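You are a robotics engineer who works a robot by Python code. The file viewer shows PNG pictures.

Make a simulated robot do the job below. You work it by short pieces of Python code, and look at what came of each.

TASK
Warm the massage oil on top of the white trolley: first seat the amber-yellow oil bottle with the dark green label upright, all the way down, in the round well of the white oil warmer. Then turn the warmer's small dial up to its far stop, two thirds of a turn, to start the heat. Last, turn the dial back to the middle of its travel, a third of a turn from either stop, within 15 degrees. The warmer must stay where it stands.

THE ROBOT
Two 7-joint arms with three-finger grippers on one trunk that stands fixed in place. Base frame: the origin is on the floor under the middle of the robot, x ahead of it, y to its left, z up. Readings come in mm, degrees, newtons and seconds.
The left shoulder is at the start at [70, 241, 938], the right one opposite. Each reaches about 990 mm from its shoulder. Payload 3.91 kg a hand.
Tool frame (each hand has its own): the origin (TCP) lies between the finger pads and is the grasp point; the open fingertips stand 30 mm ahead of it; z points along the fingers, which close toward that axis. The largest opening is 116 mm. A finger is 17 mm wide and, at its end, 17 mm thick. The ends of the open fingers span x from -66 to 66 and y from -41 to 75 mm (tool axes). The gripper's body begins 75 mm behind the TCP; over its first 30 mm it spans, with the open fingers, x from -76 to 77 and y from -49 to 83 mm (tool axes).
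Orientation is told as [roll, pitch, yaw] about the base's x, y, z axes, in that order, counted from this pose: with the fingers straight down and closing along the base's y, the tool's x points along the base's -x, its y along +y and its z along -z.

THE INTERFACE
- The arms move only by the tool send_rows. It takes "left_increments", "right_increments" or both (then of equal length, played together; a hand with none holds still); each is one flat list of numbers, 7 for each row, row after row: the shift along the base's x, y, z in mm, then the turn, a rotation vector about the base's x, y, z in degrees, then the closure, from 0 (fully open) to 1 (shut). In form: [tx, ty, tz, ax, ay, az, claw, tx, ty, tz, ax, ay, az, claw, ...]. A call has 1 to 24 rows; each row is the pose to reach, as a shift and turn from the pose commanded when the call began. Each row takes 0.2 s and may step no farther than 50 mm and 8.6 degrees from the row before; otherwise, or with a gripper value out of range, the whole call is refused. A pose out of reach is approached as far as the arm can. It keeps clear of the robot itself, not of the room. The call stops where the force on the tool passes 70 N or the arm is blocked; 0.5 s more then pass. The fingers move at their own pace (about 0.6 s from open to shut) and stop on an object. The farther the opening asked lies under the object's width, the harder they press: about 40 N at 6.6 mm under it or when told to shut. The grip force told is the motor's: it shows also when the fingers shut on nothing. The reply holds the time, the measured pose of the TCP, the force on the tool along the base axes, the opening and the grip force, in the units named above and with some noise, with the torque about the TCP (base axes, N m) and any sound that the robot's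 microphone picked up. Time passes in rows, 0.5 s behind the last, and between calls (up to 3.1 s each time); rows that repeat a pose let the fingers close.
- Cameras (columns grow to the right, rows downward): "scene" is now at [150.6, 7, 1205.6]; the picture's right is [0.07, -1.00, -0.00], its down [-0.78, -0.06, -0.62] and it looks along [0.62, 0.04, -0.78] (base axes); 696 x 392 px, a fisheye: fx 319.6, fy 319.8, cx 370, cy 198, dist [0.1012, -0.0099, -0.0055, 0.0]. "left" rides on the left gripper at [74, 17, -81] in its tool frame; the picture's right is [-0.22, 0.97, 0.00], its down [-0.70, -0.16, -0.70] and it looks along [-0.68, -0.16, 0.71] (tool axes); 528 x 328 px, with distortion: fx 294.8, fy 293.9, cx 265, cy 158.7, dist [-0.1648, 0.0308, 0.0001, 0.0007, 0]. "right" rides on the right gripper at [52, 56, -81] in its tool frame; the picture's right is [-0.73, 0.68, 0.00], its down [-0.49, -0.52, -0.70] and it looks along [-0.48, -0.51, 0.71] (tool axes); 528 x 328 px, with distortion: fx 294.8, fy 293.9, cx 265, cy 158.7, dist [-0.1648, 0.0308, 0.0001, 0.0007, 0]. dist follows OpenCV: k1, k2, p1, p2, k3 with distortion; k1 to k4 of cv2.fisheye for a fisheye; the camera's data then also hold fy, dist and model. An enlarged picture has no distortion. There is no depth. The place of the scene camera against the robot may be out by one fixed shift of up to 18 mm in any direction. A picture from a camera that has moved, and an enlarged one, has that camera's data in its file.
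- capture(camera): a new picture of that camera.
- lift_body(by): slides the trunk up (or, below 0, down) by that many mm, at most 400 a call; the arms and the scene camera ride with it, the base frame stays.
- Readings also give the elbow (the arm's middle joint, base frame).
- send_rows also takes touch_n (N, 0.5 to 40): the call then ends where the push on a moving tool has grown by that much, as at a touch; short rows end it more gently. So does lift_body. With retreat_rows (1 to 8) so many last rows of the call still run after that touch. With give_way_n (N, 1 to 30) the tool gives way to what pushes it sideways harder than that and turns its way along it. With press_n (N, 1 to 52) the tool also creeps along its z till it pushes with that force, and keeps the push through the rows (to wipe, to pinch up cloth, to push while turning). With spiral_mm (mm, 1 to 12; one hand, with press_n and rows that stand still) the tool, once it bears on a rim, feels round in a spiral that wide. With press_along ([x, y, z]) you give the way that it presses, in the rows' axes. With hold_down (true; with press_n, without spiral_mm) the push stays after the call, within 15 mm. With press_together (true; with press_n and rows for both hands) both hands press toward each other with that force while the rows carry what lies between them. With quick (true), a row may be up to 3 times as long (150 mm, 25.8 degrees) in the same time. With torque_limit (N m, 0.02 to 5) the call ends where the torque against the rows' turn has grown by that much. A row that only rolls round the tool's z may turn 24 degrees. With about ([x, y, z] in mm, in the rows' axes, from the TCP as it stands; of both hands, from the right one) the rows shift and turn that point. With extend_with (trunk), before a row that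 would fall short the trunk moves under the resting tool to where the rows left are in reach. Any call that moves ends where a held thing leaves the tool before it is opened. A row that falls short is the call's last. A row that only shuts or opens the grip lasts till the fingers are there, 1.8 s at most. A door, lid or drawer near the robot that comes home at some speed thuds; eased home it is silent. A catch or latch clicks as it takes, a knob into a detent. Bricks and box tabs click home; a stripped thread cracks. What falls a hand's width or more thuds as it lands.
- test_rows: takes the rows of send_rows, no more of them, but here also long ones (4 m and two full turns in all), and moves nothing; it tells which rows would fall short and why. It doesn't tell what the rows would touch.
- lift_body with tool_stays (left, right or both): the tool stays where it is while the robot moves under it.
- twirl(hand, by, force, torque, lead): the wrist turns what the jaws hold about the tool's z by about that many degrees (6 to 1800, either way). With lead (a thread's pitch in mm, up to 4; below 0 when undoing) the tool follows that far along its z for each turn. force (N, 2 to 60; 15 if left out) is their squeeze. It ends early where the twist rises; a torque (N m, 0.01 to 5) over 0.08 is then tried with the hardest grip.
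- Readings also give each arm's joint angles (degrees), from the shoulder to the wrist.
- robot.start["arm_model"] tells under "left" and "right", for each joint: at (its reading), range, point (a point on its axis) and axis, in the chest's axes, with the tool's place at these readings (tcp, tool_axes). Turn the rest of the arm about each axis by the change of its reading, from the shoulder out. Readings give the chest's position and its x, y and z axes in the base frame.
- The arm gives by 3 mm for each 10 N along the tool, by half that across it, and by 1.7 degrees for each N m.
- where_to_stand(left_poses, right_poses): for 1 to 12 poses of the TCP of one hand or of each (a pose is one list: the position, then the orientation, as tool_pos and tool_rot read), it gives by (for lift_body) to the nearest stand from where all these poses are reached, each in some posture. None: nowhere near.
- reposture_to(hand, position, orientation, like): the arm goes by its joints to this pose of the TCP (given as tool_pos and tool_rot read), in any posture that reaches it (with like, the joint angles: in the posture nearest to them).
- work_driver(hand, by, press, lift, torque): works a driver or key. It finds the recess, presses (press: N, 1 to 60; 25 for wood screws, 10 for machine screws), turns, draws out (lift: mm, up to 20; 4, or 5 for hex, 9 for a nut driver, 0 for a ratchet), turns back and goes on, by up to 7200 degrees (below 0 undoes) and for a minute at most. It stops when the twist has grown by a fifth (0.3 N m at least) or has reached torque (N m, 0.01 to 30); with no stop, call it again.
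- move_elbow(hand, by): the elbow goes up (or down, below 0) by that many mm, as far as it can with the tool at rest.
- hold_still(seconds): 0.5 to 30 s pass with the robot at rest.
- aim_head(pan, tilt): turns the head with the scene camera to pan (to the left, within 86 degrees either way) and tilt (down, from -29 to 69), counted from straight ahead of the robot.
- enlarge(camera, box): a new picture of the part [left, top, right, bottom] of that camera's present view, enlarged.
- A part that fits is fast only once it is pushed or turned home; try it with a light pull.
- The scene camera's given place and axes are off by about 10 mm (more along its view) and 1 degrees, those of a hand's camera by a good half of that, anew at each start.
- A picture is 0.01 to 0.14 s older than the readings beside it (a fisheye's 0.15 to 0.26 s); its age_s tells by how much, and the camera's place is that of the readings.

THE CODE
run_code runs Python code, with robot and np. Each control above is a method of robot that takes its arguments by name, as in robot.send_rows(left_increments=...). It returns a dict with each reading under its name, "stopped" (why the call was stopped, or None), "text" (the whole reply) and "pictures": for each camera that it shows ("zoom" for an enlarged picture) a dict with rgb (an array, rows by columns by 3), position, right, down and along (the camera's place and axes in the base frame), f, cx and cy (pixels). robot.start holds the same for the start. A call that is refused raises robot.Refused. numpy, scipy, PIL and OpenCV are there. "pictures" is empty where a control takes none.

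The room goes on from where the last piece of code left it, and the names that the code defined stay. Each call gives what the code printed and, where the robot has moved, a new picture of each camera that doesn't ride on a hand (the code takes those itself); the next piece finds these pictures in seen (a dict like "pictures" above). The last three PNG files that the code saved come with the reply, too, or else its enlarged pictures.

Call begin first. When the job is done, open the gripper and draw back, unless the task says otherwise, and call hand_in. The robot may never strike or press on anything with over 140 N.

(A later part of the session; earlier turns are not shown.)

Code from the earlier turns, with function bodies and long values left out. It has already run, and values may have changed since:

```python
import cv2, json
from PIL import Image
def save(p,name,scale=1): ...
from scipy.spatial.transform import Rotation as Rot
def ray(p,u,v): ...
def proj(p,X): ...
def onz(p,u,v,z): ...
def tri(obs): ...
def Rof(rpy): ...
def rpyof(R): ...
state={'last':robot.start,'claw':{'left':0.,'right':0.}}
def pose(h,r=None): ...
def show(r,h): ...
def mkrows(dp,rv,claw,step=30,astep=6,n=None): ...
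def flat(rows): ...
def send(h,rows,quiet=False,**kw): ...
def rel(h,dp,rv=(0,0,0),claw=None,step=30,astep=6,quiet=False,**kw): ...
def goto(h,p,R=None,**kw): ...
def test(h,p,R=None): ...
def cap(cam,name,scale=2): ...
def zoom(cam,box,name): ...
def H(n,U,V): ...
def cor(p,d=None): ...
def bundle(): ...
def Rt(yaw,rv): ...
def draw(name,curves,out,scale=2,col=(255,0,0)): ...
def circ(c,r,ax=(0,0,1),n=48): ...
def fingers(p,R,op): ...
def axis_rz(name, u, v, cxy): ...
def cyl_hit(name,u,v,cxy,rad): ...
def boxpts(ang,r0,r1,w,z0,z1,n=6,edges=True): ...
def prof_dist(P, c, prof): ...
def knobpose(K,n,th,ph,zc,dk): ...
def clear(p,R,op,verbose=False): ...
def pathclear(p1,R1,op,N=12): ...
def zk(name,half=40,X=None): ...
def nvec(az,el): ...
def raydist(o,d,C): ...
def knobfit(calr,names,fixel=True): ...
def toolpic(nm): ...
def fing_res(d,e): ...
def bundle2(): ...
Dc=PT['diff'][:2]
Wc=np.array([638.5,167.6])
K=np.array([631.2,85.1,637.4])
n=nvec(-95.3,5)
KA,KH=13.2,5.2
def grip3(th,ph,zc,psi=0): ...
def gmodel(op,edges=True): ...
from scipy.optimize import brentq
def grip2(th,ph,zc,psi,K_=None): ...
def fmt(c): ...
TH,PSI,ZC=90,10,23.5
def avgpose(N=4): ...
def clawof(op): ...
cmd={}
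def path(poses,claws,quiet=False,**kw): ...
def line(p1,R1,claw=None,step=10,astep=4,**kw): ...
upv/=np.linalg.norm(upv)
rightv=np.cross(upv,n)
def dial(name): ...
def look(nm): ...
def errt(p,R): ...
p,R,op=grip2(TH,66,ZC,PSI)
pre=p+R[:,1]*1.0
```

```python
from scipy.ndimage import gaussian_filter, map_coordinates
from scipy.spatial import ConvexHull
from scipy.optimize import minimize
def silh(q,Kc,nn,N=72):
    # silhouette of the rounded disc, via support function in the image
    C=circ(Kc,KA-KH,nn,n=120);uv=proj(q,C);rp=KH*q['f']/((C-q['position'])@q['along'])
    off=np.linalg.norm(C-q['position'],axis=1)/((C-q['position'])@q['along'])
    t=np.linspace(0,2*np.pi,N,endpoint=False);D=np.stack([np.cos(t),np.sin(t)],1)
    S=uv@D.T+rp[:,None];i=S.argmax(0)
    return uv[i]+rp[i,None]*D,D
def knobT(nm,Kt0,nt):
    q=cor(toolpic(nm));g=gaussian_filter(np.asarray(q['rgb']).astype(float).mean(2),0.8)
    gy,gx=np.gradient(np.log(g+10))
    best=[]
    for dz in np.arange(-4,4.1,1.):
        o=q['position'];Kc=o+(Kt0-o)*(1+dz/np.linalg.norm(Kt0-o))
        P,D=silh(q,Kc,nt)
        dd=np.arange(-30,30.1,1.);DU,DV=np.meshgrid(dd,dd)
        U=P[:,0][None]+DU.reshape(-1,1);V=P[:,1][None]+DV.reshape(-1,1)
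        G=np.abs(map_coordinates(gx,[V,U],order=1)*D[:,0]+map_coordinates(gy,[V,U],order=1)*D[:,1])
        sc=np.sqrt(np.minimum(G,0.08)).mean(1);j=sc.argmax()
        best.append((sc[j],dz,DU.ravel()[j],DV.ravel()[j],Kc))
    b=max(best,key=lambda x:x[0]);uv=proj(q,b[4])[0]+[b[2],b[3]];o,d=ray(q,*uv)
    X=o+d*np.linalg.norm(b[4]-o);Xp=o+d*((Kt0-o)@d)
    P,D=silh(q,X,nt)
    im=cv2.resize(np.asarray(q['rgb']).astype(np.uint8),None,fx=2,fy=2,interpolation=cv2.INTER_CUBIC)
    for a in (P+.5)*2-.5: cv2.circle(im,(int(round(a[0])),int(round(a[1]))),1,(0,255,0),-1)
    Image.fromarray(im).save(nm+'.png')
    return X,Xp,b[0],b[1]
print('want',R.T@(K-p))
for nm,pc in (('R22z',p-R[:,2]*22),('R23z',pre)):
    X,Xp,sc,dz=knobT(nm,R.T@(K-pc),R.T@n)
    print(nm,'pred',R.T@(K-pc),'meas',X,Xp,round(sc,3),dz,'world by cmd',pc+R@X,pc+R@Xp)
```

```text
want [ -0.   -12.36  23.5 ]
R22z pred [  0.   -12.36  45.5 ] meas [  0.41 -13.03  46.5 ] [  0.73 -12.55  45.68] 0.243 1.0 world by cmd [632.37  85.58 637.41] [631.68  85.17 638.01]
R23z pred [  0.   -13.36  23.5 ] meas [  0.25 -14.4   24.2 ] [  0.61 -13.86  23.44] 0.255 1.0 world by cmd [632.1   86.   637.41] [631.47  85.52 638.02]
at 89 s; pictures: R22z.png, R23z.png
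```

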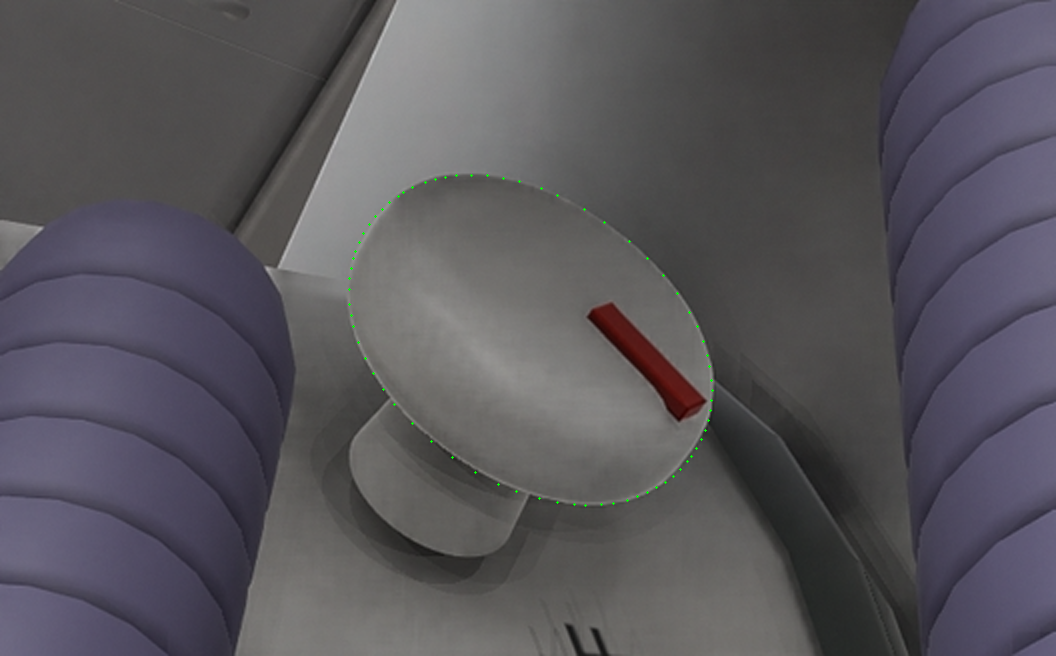

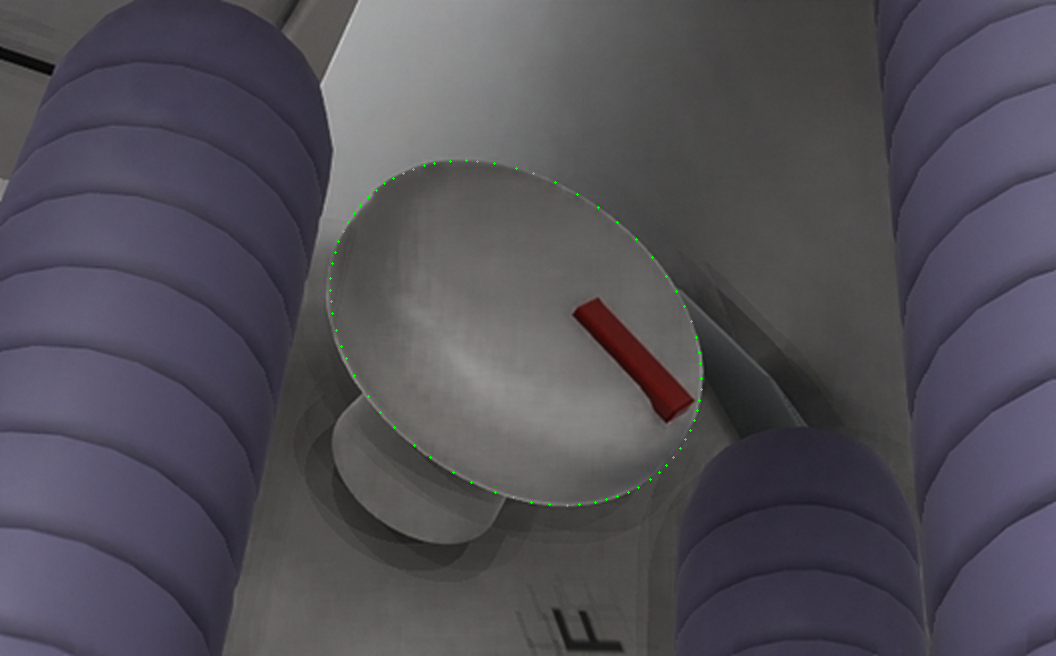

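```python
K=np.array([631.9,85.6,637.7])
p,R,op=grip2(TH,66,ZC,PSI)
r=path([(p,R)]*5,[clawof(41)]*5)
r=path([(p,R)]*5,[clawof(34.5)]*5)
r=path([(p,R)]*6,[clawof(30.5)]*6)
print('F tool',R.T@r['right_ft_force'])
def look(nm):
    zk(nm,44);a=dial(nm)
    X,Xp,sc,dz=knobT(nm,cmd['R'].T@(K-cmd['p']),cmd['R'].T@n)
    print('  knob in tool',X,'world-K',cmd['p']+cmd['R']@X-K,cmd['p']+cmd['R']@Xp-K,'score',round(sc,3))
    return a
look('R24z')
```

```text
t 90.0 stop None pos [606.3  75.5 646. ] rot [-10.2  65.8 161.6] F [-0.4 -0.3  0.2] M [0.0, 0.03, 0.0] open 40.8 gf 0.0 q [  79.3  -12.1   37.3   81.3 -126.5  -99.3   -1.7] elbow [ 418.3 -141.1 1042.2]
t 91.4 stop None pos [606.2  75.1 645.9] rot [ -9.9  65.7 161.7] F [ 0.7  0.9 -0.2] M [-0.03, 0.0, 0.01] open 33.7 gf 0.1 q [  79.4  -12.1   37.2   81.4 -126.4  -99.3   -1.8] elbow [ 418.1 -143.4 1047.1]
t 92.8 stop None pos [605.9  75.8 645.8] rot [ -9.8  65.7 161.9] F [ 0.  -0.8  0.7] M [-0.02, 0.02, -0.02] open 30.8 gf 0.1 q [  79.4  -12.2   37.3   81.3 -126.3  -99.3   -1.9] elbow [ 418.1 -143.4 1047.1]
F tool [ 0.74  0.74 -0.19]
R24z mark: line angle -118.0, centroid angle -120.1, r 8.2, len 9.6, px 964
  knob in tool [  1.04 -11.49  23.3 ] world-K [ 0.08 -0.98  0.97] [ 0.72 -0.5   0.37] score 0.204
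at 93 s; pictures: scene, R24z.png
```

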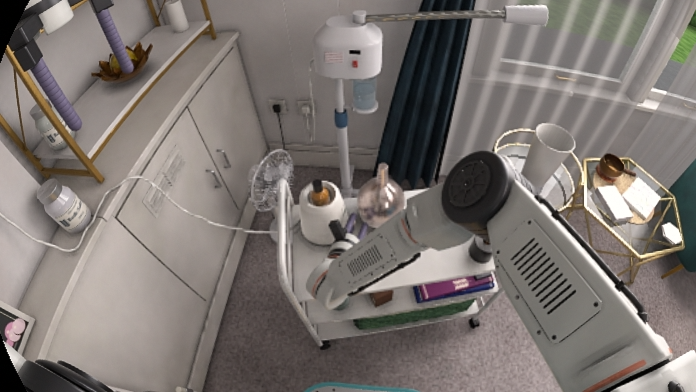

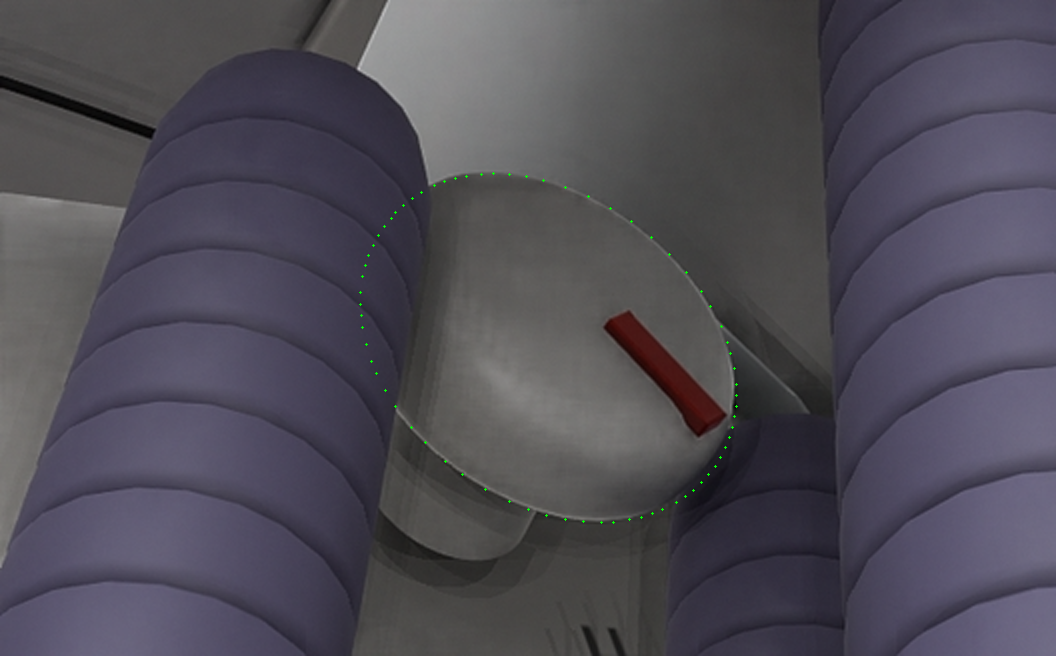

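```python
r=path([(p,R)]*6,[clawof(27)]*6)
print('F tool',R.T@r['right_ft_force'])
look('R25z')
```

```text
t 94.2 stop None pos [605.8  75.8 645.8] rot [-10.8  65.5 161.1] F [0.7 1.4 0.7] M [0.0, -0.02, 0.06] open 29.4 gf 9.5 q [  79.5  -12.    37.3   81.6 -126.6  -99.    -1.6] elbow [ 416.6 -145.5 1046.1]
F tool [ 0.73 -1.54  0.18]
R25z mark: line angle -117.7, centroid angle -111.4, r 7.7, len 9.6, px 1001
  knob in tool [  1.38 -11.51  23.44] world-K [ 0.35 -1.02  1.22] [ 0.98 -0.55  0.62] score 0.206
at 94 s; pictures: scene, R25z.png
```

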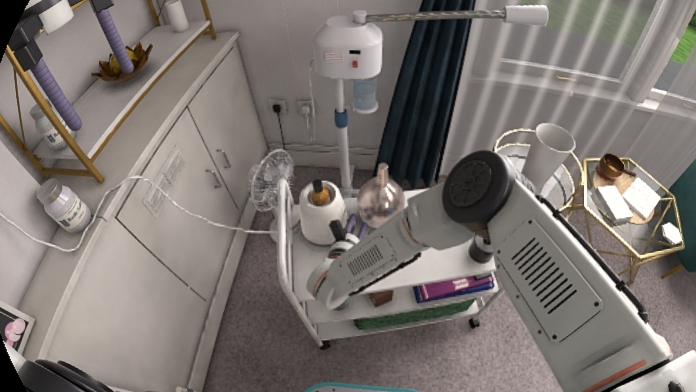

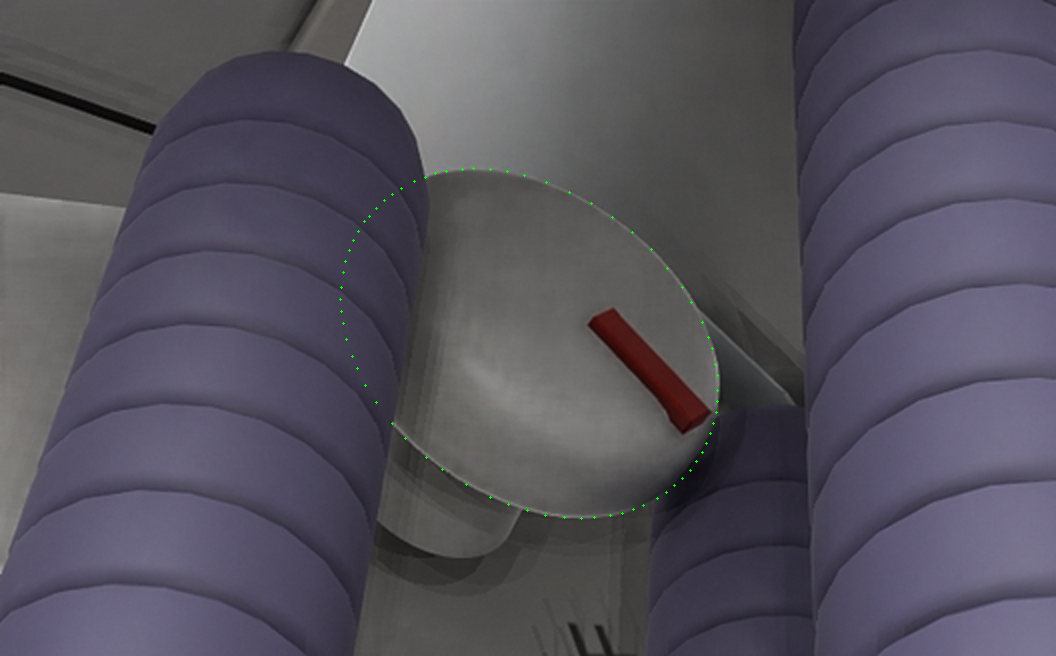

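```python
Kc=K+np.array([0.4,-0.5,0.6])
def swing(delta,astep=3,**kw):
    N=max(1,int(np.ceil(abs(delta)/astep)));ps=[]
    for i in range(N):
        Q=Rot.from_rotvec(-n*delta*(i+1)/N,degrees=True).as_matrix()
        ps.append((Kc+Q@(cmd['p']-Kc),Q@cmd['R']))
    ps+=[ps[-1]]*2
    r=path(ps,[state['claw']['right']]*len(ps),**kw)
    F=np.array(r['right_ft_force']);M=np.array(r['right_moment'])+np.cross((cmd['p']-Kc)/1000,F)
    print('   F tool',cmd['R'].T@F,'torque about dial (cw+)',round(float(-n@M),3))
    return r
r=swing(18,touch_n=6)
look('R26z')
```

```text
t 96.3 stop None pos [611.5  75.2 652. ] rot [ -4.   47.9 165.2] F [ 0.3 -1.9 -3. ] M [-0.02, 0.05, -0.06] open 29.4 gf 8.2 q [  85.5   -7.1   44.1   84.9 -118.3  -82.2  -19.3] elbow [ 433.5 -171.  1084.8]
   F tool [-1.72  1.92  2.46] torque about dial (cw+) -0.002
R26z mark: line angle -99.5, centroid angle -118.6, r 7.8, len 9.7, px 930
  knob in tool [  1.03 -12.18  24.34] world-K [ 1.1  -0.43  0.36] [ 1.1  -0.43  0.36] score 0.203
at 96 s; pictures: scene, R26z.png
```

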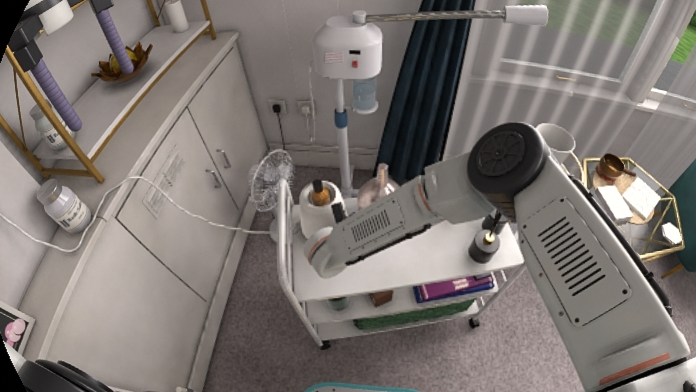

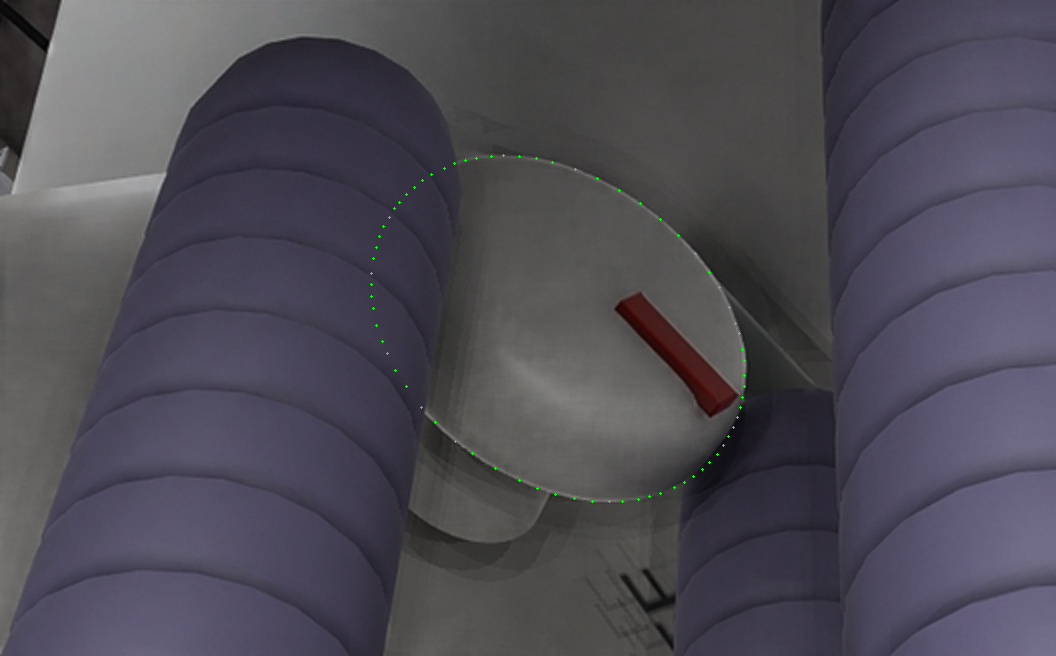

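```python
def ease(r,gain=0.15):
    global Kc
    F=np.array(r['right_ft_force'])
    if np.linalg.norm(F)<1.8: return r
    d=np.clip(F*gain,-1,1);Kc=Kc+d
    r=path([(cmd['p']+d,cmd['R'])]*3,[state['claw']['right']]*3,quiet=True)
    print('   eased by',d,'F',r['right_ft_force']);return r
r=ease(r)
r=swing(20,touch_n=6)
look('R27z');cap('right','R27')
```

```text
eased by [ 0.04 -0.28 -0.45] F [0.5, -2.4, -0.5]
t 98.9 stop None pos [616.9  75.1 658.8] rot [  0.   28.4 165.9] F [-0.6 -2.3 -1.9] M [0.0, 0.04, -0.04] open 28.9 gf 7.9 q [ 88.5  -2.6  51.   81.3 -99.1 -69.9 -44.6] elbow [ 439.1 -198.4 1100.7]
   F tool [-0.93  2.37  1.67] torque about dial (cw+) 0.007
R27z mark: line angle -79.0, centroid angle -96.8, r 7.0, len 9.7, px 815
  knob in tool [  1.76 -11.71  23.61] world-K [ 1.19 -1.25  0.69] [ 1.37 -0.76 -0.16] score 0.202
at 99 s; pictures: scene, R27z.png, R27.png
```

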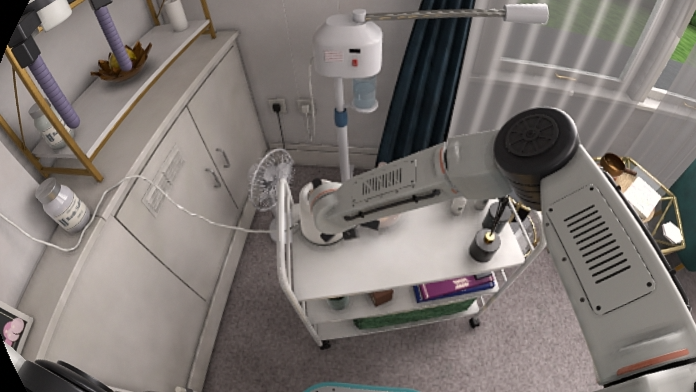

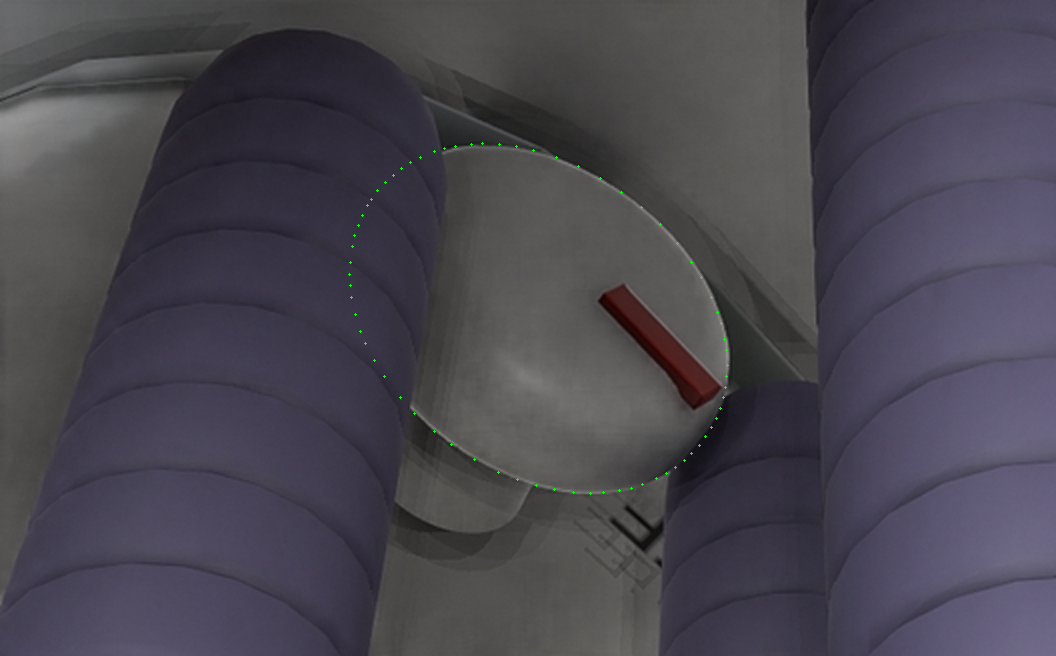

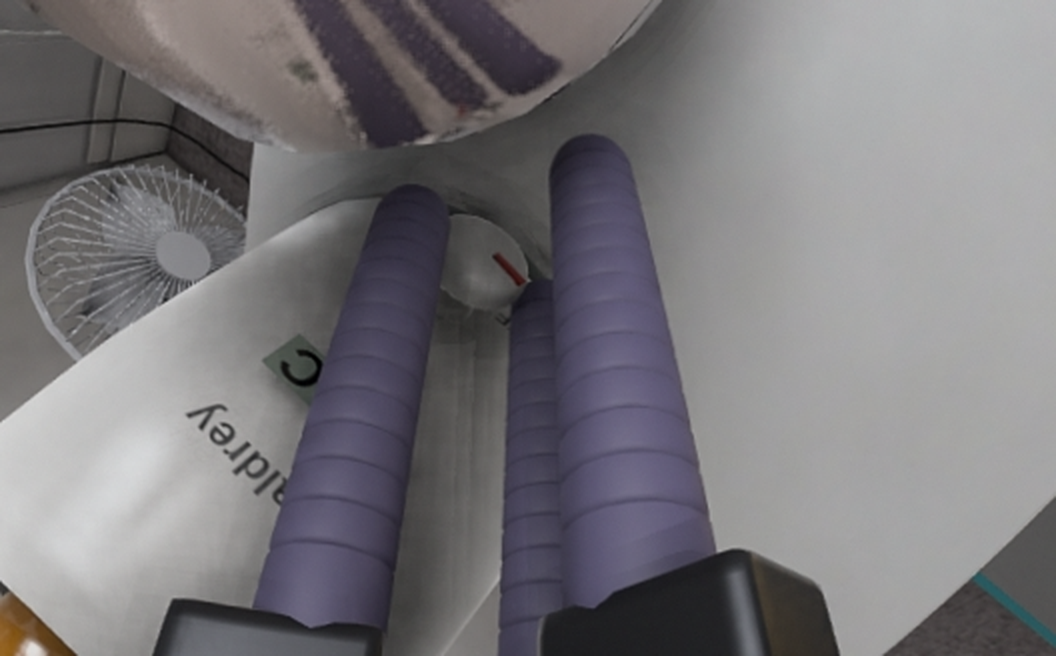

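```python
OPEN,SHUT=clawof(37.5),clawof(27)
def setclaw(c,N=5,quiet=False): return path([(cmd['p'],cmd['R'])]*N,[c]*N,quiet=quiet)
def regrip(ph0,ph1):
    setclaw(OPEN,quiet=True)
    N=int(np.ceil(abs(ph1-ph0)/4));ps=[]
    for ph in np.linspace(ph0,ph1,N+1)[1:]:
        a,b,_=grip2(TH,ph,ZC,PSI);ps.append((a,b))
    ps+=[ps[-1]]*2
    r=path(ps,[OPEN]*len(ps),touch_n=3)
    return r
K=K+np.array([0.5,-0.5,0.2]);Kc=K.copy()
r=regrip(28,66);a=look('R28z')
if not r['stopped']:
    setclaw(clawof(32),4,True);r=setclaw(SHUT,6);r=ease(r)
    r=swing(19,touch_n=6)
    if not r['stopped']:
        r=ease(r);r=swing(19,touch_n=6)
    a=look('R29z')
```

```text
t 102.9 stop None pos [609.   73.9 646.2] rot [-10.3  65.8 161.4] F [-0.4  0.   1.2] M [0.03, -0.01, -0.01] open 36.7 gf 0.1 q [  80.3  -12.4   36.8   81.9 -125.7  -99.    -1.4] elbow [ 419.1 -140.9 1048.6]
R28z mark: line angle -80.2, centroid angle -92.5, r 7.1, len 10.3, px 1089
  knob in tool [ -1.51 -12.59  23.91] world-K [-0.18  0.37 -1.53] [-0.81 -0.11 -0.91] score 0.259
t 105.7 stop None pos [609.5  76.4 646.8] rot [-10.2  65.9 161.4] F [ 0.6  0.9 -4.2] M [-0.02, 0.07, 0.04] open 29.2 gf 8.2 q [  80.2  -12.5   36.7   81.8 -125.7  -99.2   -1.2] elbow [ 418.5 -141.1 1044.1]
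   eased by [ 0.09  0.14 -0.63] F [0.0, 0.8, 0.3]
t 108.4 stop None pos [611.7  75.2 654.1] rot [ -4.   47.1 165.1] F [0.2 0.7 3. ] M [0.06, -0.12, 0.0] open 28.9 gf 6.9 q [  86.4   -7.6   43.2   84.7 -117.5  -80.3  -19.6] elbow [ 434.  -170.4 1091.3]
   F tool [ 2.21 -0.85 -1.98] torque about dial (cw+) -0.055
   eased by [0.03 0.1  0.45] F [0.7, -1.2, 1.1]
t 111.1 stop None pos [617.2  75.8 660.2] rot [ -0.6  28.7 165.8] F [ 2.2 -0.1  3.5] M [0.05, -0.11, -0.09] open 28.9 gf 7.1 q [  87.8   -2.6   50.6   80.8 -100.5  -69.1  -44.4] elbow [ 438.3 -198.3 1105.1]
   F tool [ 3.56 -0.42 -2.05] torque about dial (cw+) -0.008
R29z mark: line angle -40.4, centroid angle -50.6, r 4.7, len 10.5, px 873
  knob in tool [ 1.17 -9.91 25.33] world-K [ 1.36 -2.61 -1.22] [ 1.35 -2.63 -1.19] score 0.216
at 111 s; pictures: scene, R28z.png, R29z.png
```

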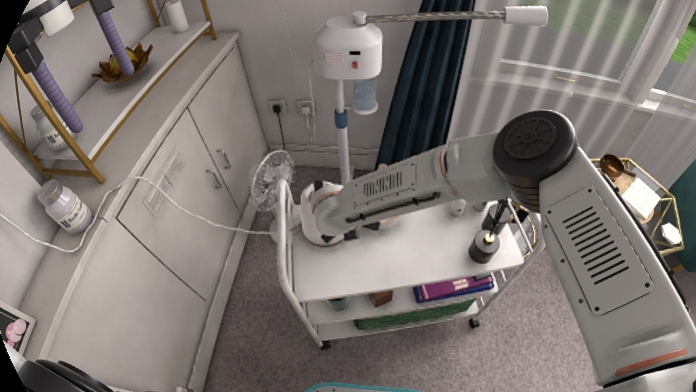

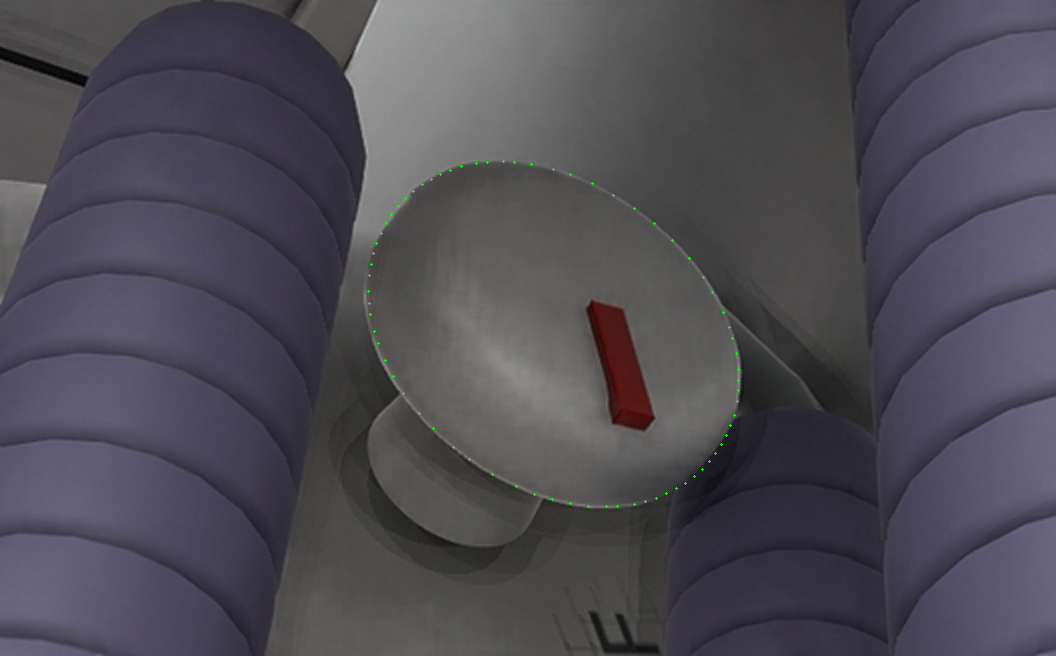

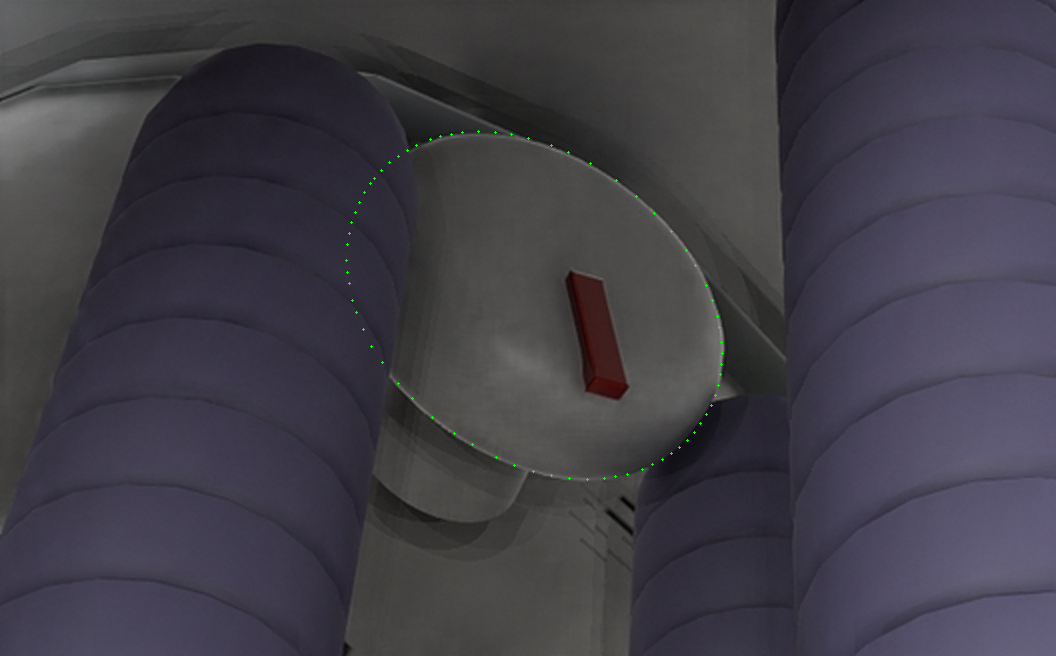

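```python
TGT=np.array([1.0,-11.9,23.0])
def look(nm,verbose=True):
    zk(nm,44);a=dial(nm)
    X,Xp,sc,dz=knobT(nm,cmd['R'].T@(K-cmd['p']),cmd['R'].T@n)
    state['Kt']=(X+Xp)/2
    print('  knob in tool',X,'world-K',cmd['p']+cmd['R']@X-K,'score',round(sc,3))
    return a
def centre(nm):
    global Kc
    a=look(nm);d=cmd['R']@np.clip(state['Kt']-TGT,-2,2)
    if np.linalg.norm(d)>0.7:
        path([(cmd['p']+d,cmd['R'])]*3,[state['claw']['right']]*3,quiet=True);print('  centred by',d)
    Kc=cmd['p']+cmd['R']@np.array([0.3,-12,23.5])
    return a
def stroke(tag,ph0,ph1,delta):
    r=regrip(ph0,ph1)
    if r['stopped']: return None
    centre(tag+'a')
    r=setclaw(SHUT,7);r=ease(r)
    if r['right_grasp_force']<4: print('weak grip');return None
    k=2 if abs(delta)>22 else 1
    for i in range(k):
        r=swing(delta/k,touch_n=6)
        if r['stopped']: look(tag+'b');return None
        r=ease(r)
    return look(tag+'b')
a=stroke('R30',28,66,38)
if a is not None: a=stroke('R31',28,66,38)
```

```text
t 116.0 stop None pos [606.4  74.9 646.5] rot [-10.7  65.5 161.1] F [-0.6 -0.3  0. ] M [0.0, 0.03, 0.02] open 37.7 gf 0.0 q [  80.2  -13.3   35.6   81.3 -125.6  -98.    -0.7] elbow [ 416.9 -138.3 1052.1]
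R30a mark: line angle -42.7, centroid angle -36.0, r 4.7, len 10.9, px 981
  knob in tool [  0.75 -10.51  26.39] world-K [ 2.61 -2.26 -0.62] score 0.254
  centred by [ 1.52 -1.86 -0.99]
t 118.8 stop None pos [607.9  72.7 645.3] rot [-11.1  65.8 160.9] F [ 0.  -0.5 -2.6] M [0.09, 0.04, -0.04] open 29.4 gf 9.5 q [  80.1  -13.2   35.3   81.2 -125.8  -98.1   -0.2] elbow [ 415.5 -139.1 1049.5]
   eased by [ 0.   -0.07 -0.39] F [0.2, -0.3, -2.3]
t 121.7 stop None pos [612.8  73.4 652.1] rot [ -3.8  47.1 165.4] F [-1.7 -2.4  1.1] M [0.05, -0.03, -0.07] open 29.4 gf 8.1 q [  86.8   -8.4   41.8   84.3 -117.1  -79.2  -19.3] elbow [ 433.4 -165.4 1096.4]
   F tool [ 0.1   2.66 -1.67] torque about dial (cw+) -0.024
   eased by [-0.26 -0.36  0.17] F [1.3, -0.5, 0.8]
t 124.4 stop None pos [617.9  72.5 658.1] rot [ -0.4  28.7 165.7] F [ 2.3 -0.7  2.8] M [0.03, -0.09, 0.0] open 28.4 gf 7.9 q [  88.3   -3.2   49.2   80.4 -100.2  -67.7  -44.2] elbow [ 437.9 -195.2 1108. ]
   F tool [ 3.44  0.13 -1.32] torque about dial (cw+) -0.004
   eased by [ 0.34 -0.1   0.42] F [0.5, 0.6, 1.4]
R30b mark: line angle -5.8, centroid angle 21.4, r 3.8, len 10.8, px 966
  knob in tool [  0.71 -13.04  25.17] world-K [ 3.04 -2.08 -1.83] score 0.193
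t 129.3 stop None pos [608.5  75.2 646.8] rot [-10.2  65.7 161.4] F [-0.6 -0.7  0.4] M [-0.03, -0.01, 0.0] open 37.9 gf 0.1 q [  79.   -11.8   37.6   81.2 -126.7  -99.5   -2. ] elbow [ 417.3 -146.3 1042.3]
R31a mark: line angle -10.0, centroid angle 23.6, r 5.9, len 10.4, px 1037
  knob in tool [ -0.09 -10.76  27.12] world-K [ 2.99 -2.   -1.66] score 0.246
  centred by [ 1.26 -1.78 -1.58]
t 132.0 stop None pos [608.9  73.2 645.8] rot [-10.4  65.6 161.1] F [ 0.2 -0.7 -0.6] M [0.09, 0.02, -0.09] open 29.3 gf 8.8 q [  79.   -11.8   37.5   81.  -126.8  -99.1   -2. ] elbow [ 417.  -146.6 1042.7]
t 134.3 stop stopped in row 9 (right hand): the force on the tool changed by as much as was asked; the commanded pose now lies on the row's line, as far along as the tool got pos [613.4  74.6 653.4] rot [ -3.9  47.5 165.1] F [0.7 0.2 1.5] M [0.07, -0.03, 0.01] open 29.3 gf 9.0 q [  86.1   -6.7   44.3   85.2 -117.8  -81.7  -19.9] elbow [ 432.9 -175.4 1086.9]
   F tool [ 1.53 -0.41 -0.53] torque about dial (cw+) 0.016
R31b mark: line angle 9.4, centroid angle 47.4, r 5.8, len 9.7, px 994
  knob in tool [  0.23 -11.68  26.06] world-K [ 2.56 -2.34 -1.36] score 0.21
at 134 s; pictures: scene, R30b.png, R31a.png, R31b.png
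```

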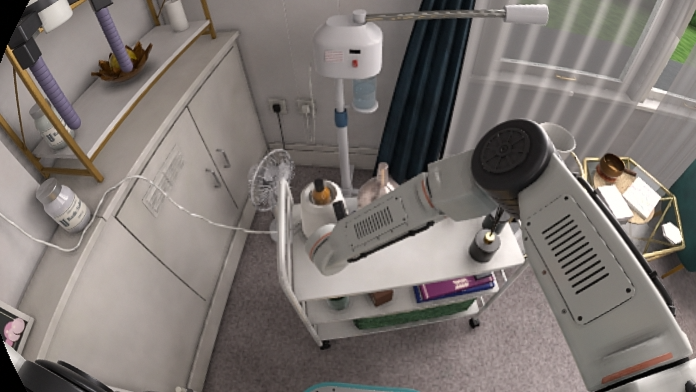

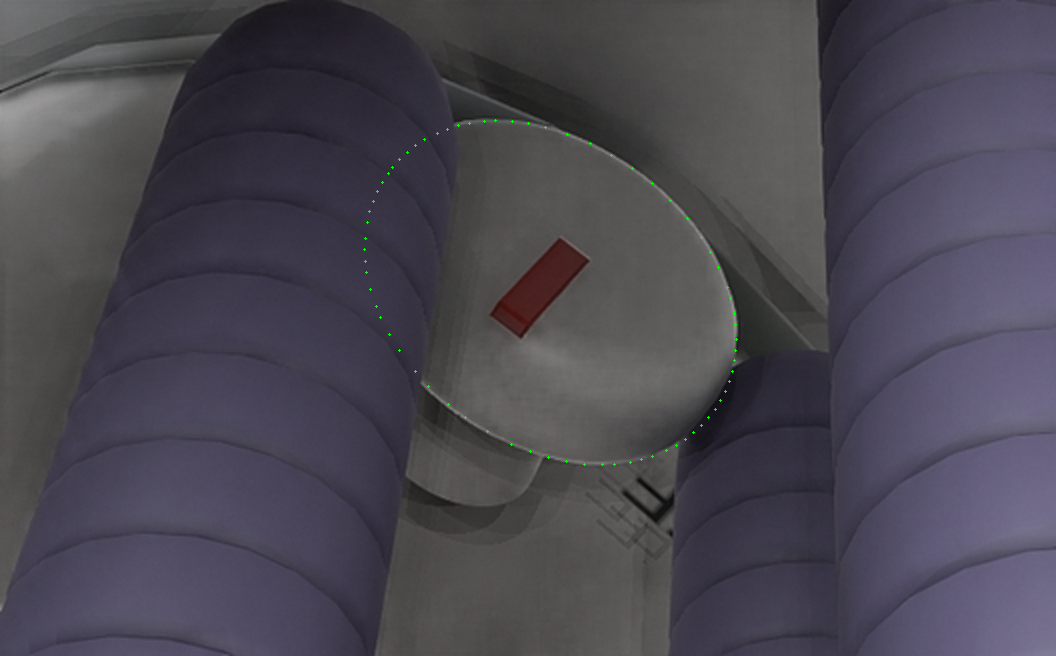

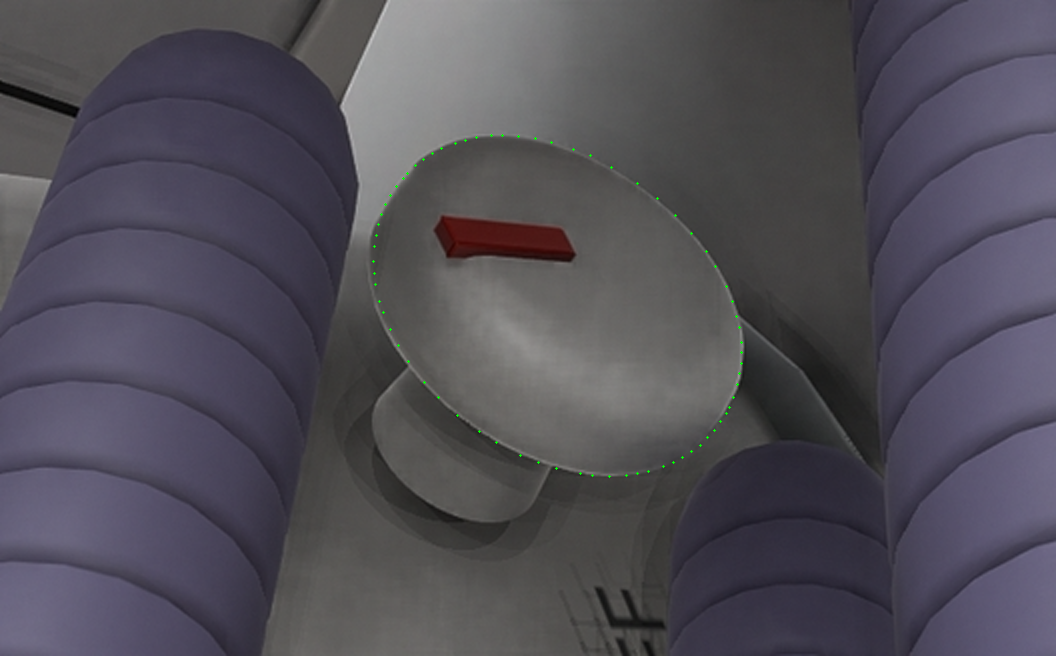

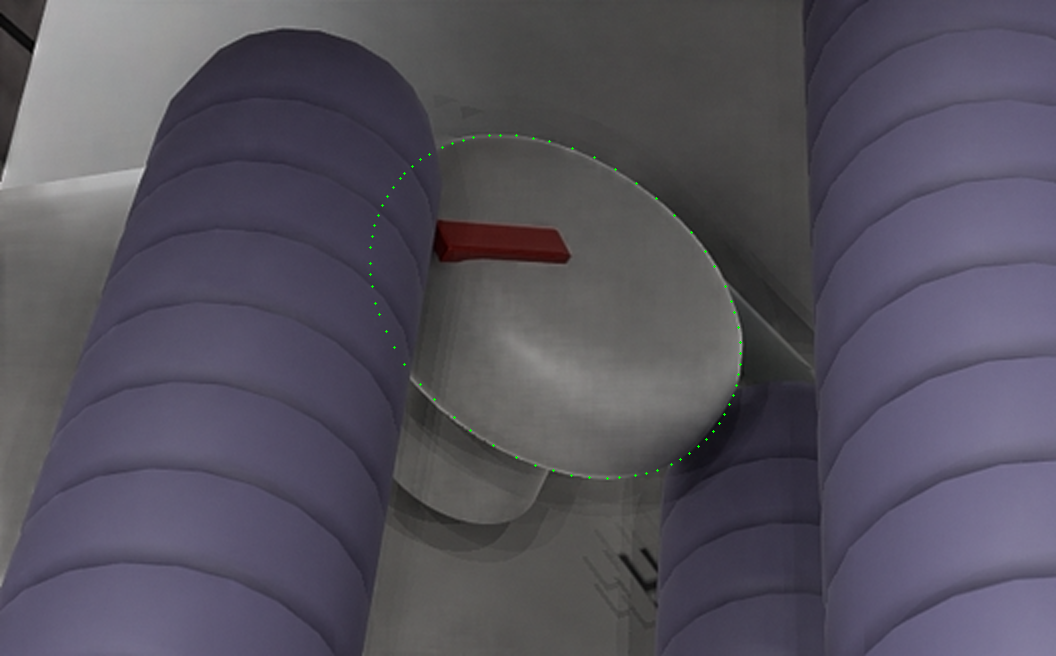

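```python
K=K+np.array([2.4,-1.9,-1.0])
r=regrip(47,66)
look('R32z');cap('right','R32')
zoom('scene',[275,130,395,250],'S32z')
cs=[circ([639,167.5,739],41.5),circ([*Wc,590],69.5,n=90),circ([639,167.3,780.5],12.3,n=24),circ([*Dc,796],11.5,n=24)]
draw('S32z',cs,'o1.png',2);draw('S17z',cs,'o2.png',2)
```

```text
t 137.2 stop None pos [611.4  73.8 645.1] rot [-10.   65.9 161.5] F [ 0.6 -0.7  0.5] M [-0.04, 0.0, -0.01] open 37.4 gf 0.0 q [  80.1  -12.6   36.4   81.2 -125.9  -98.6   -1.5] elbow [ 418.4 -142.9 1047.2]
R32z mark: line angle 7.1, centroid angle 38.7, r 6.5, len 10.2, px 1122
  knob in tool [  0.54 -11.46  23.08] world-K [-0.32 -0.91  0.6 ] score 0.262
at 137 s; pictures: scene, S32z.png, o1.png, o2.png
```

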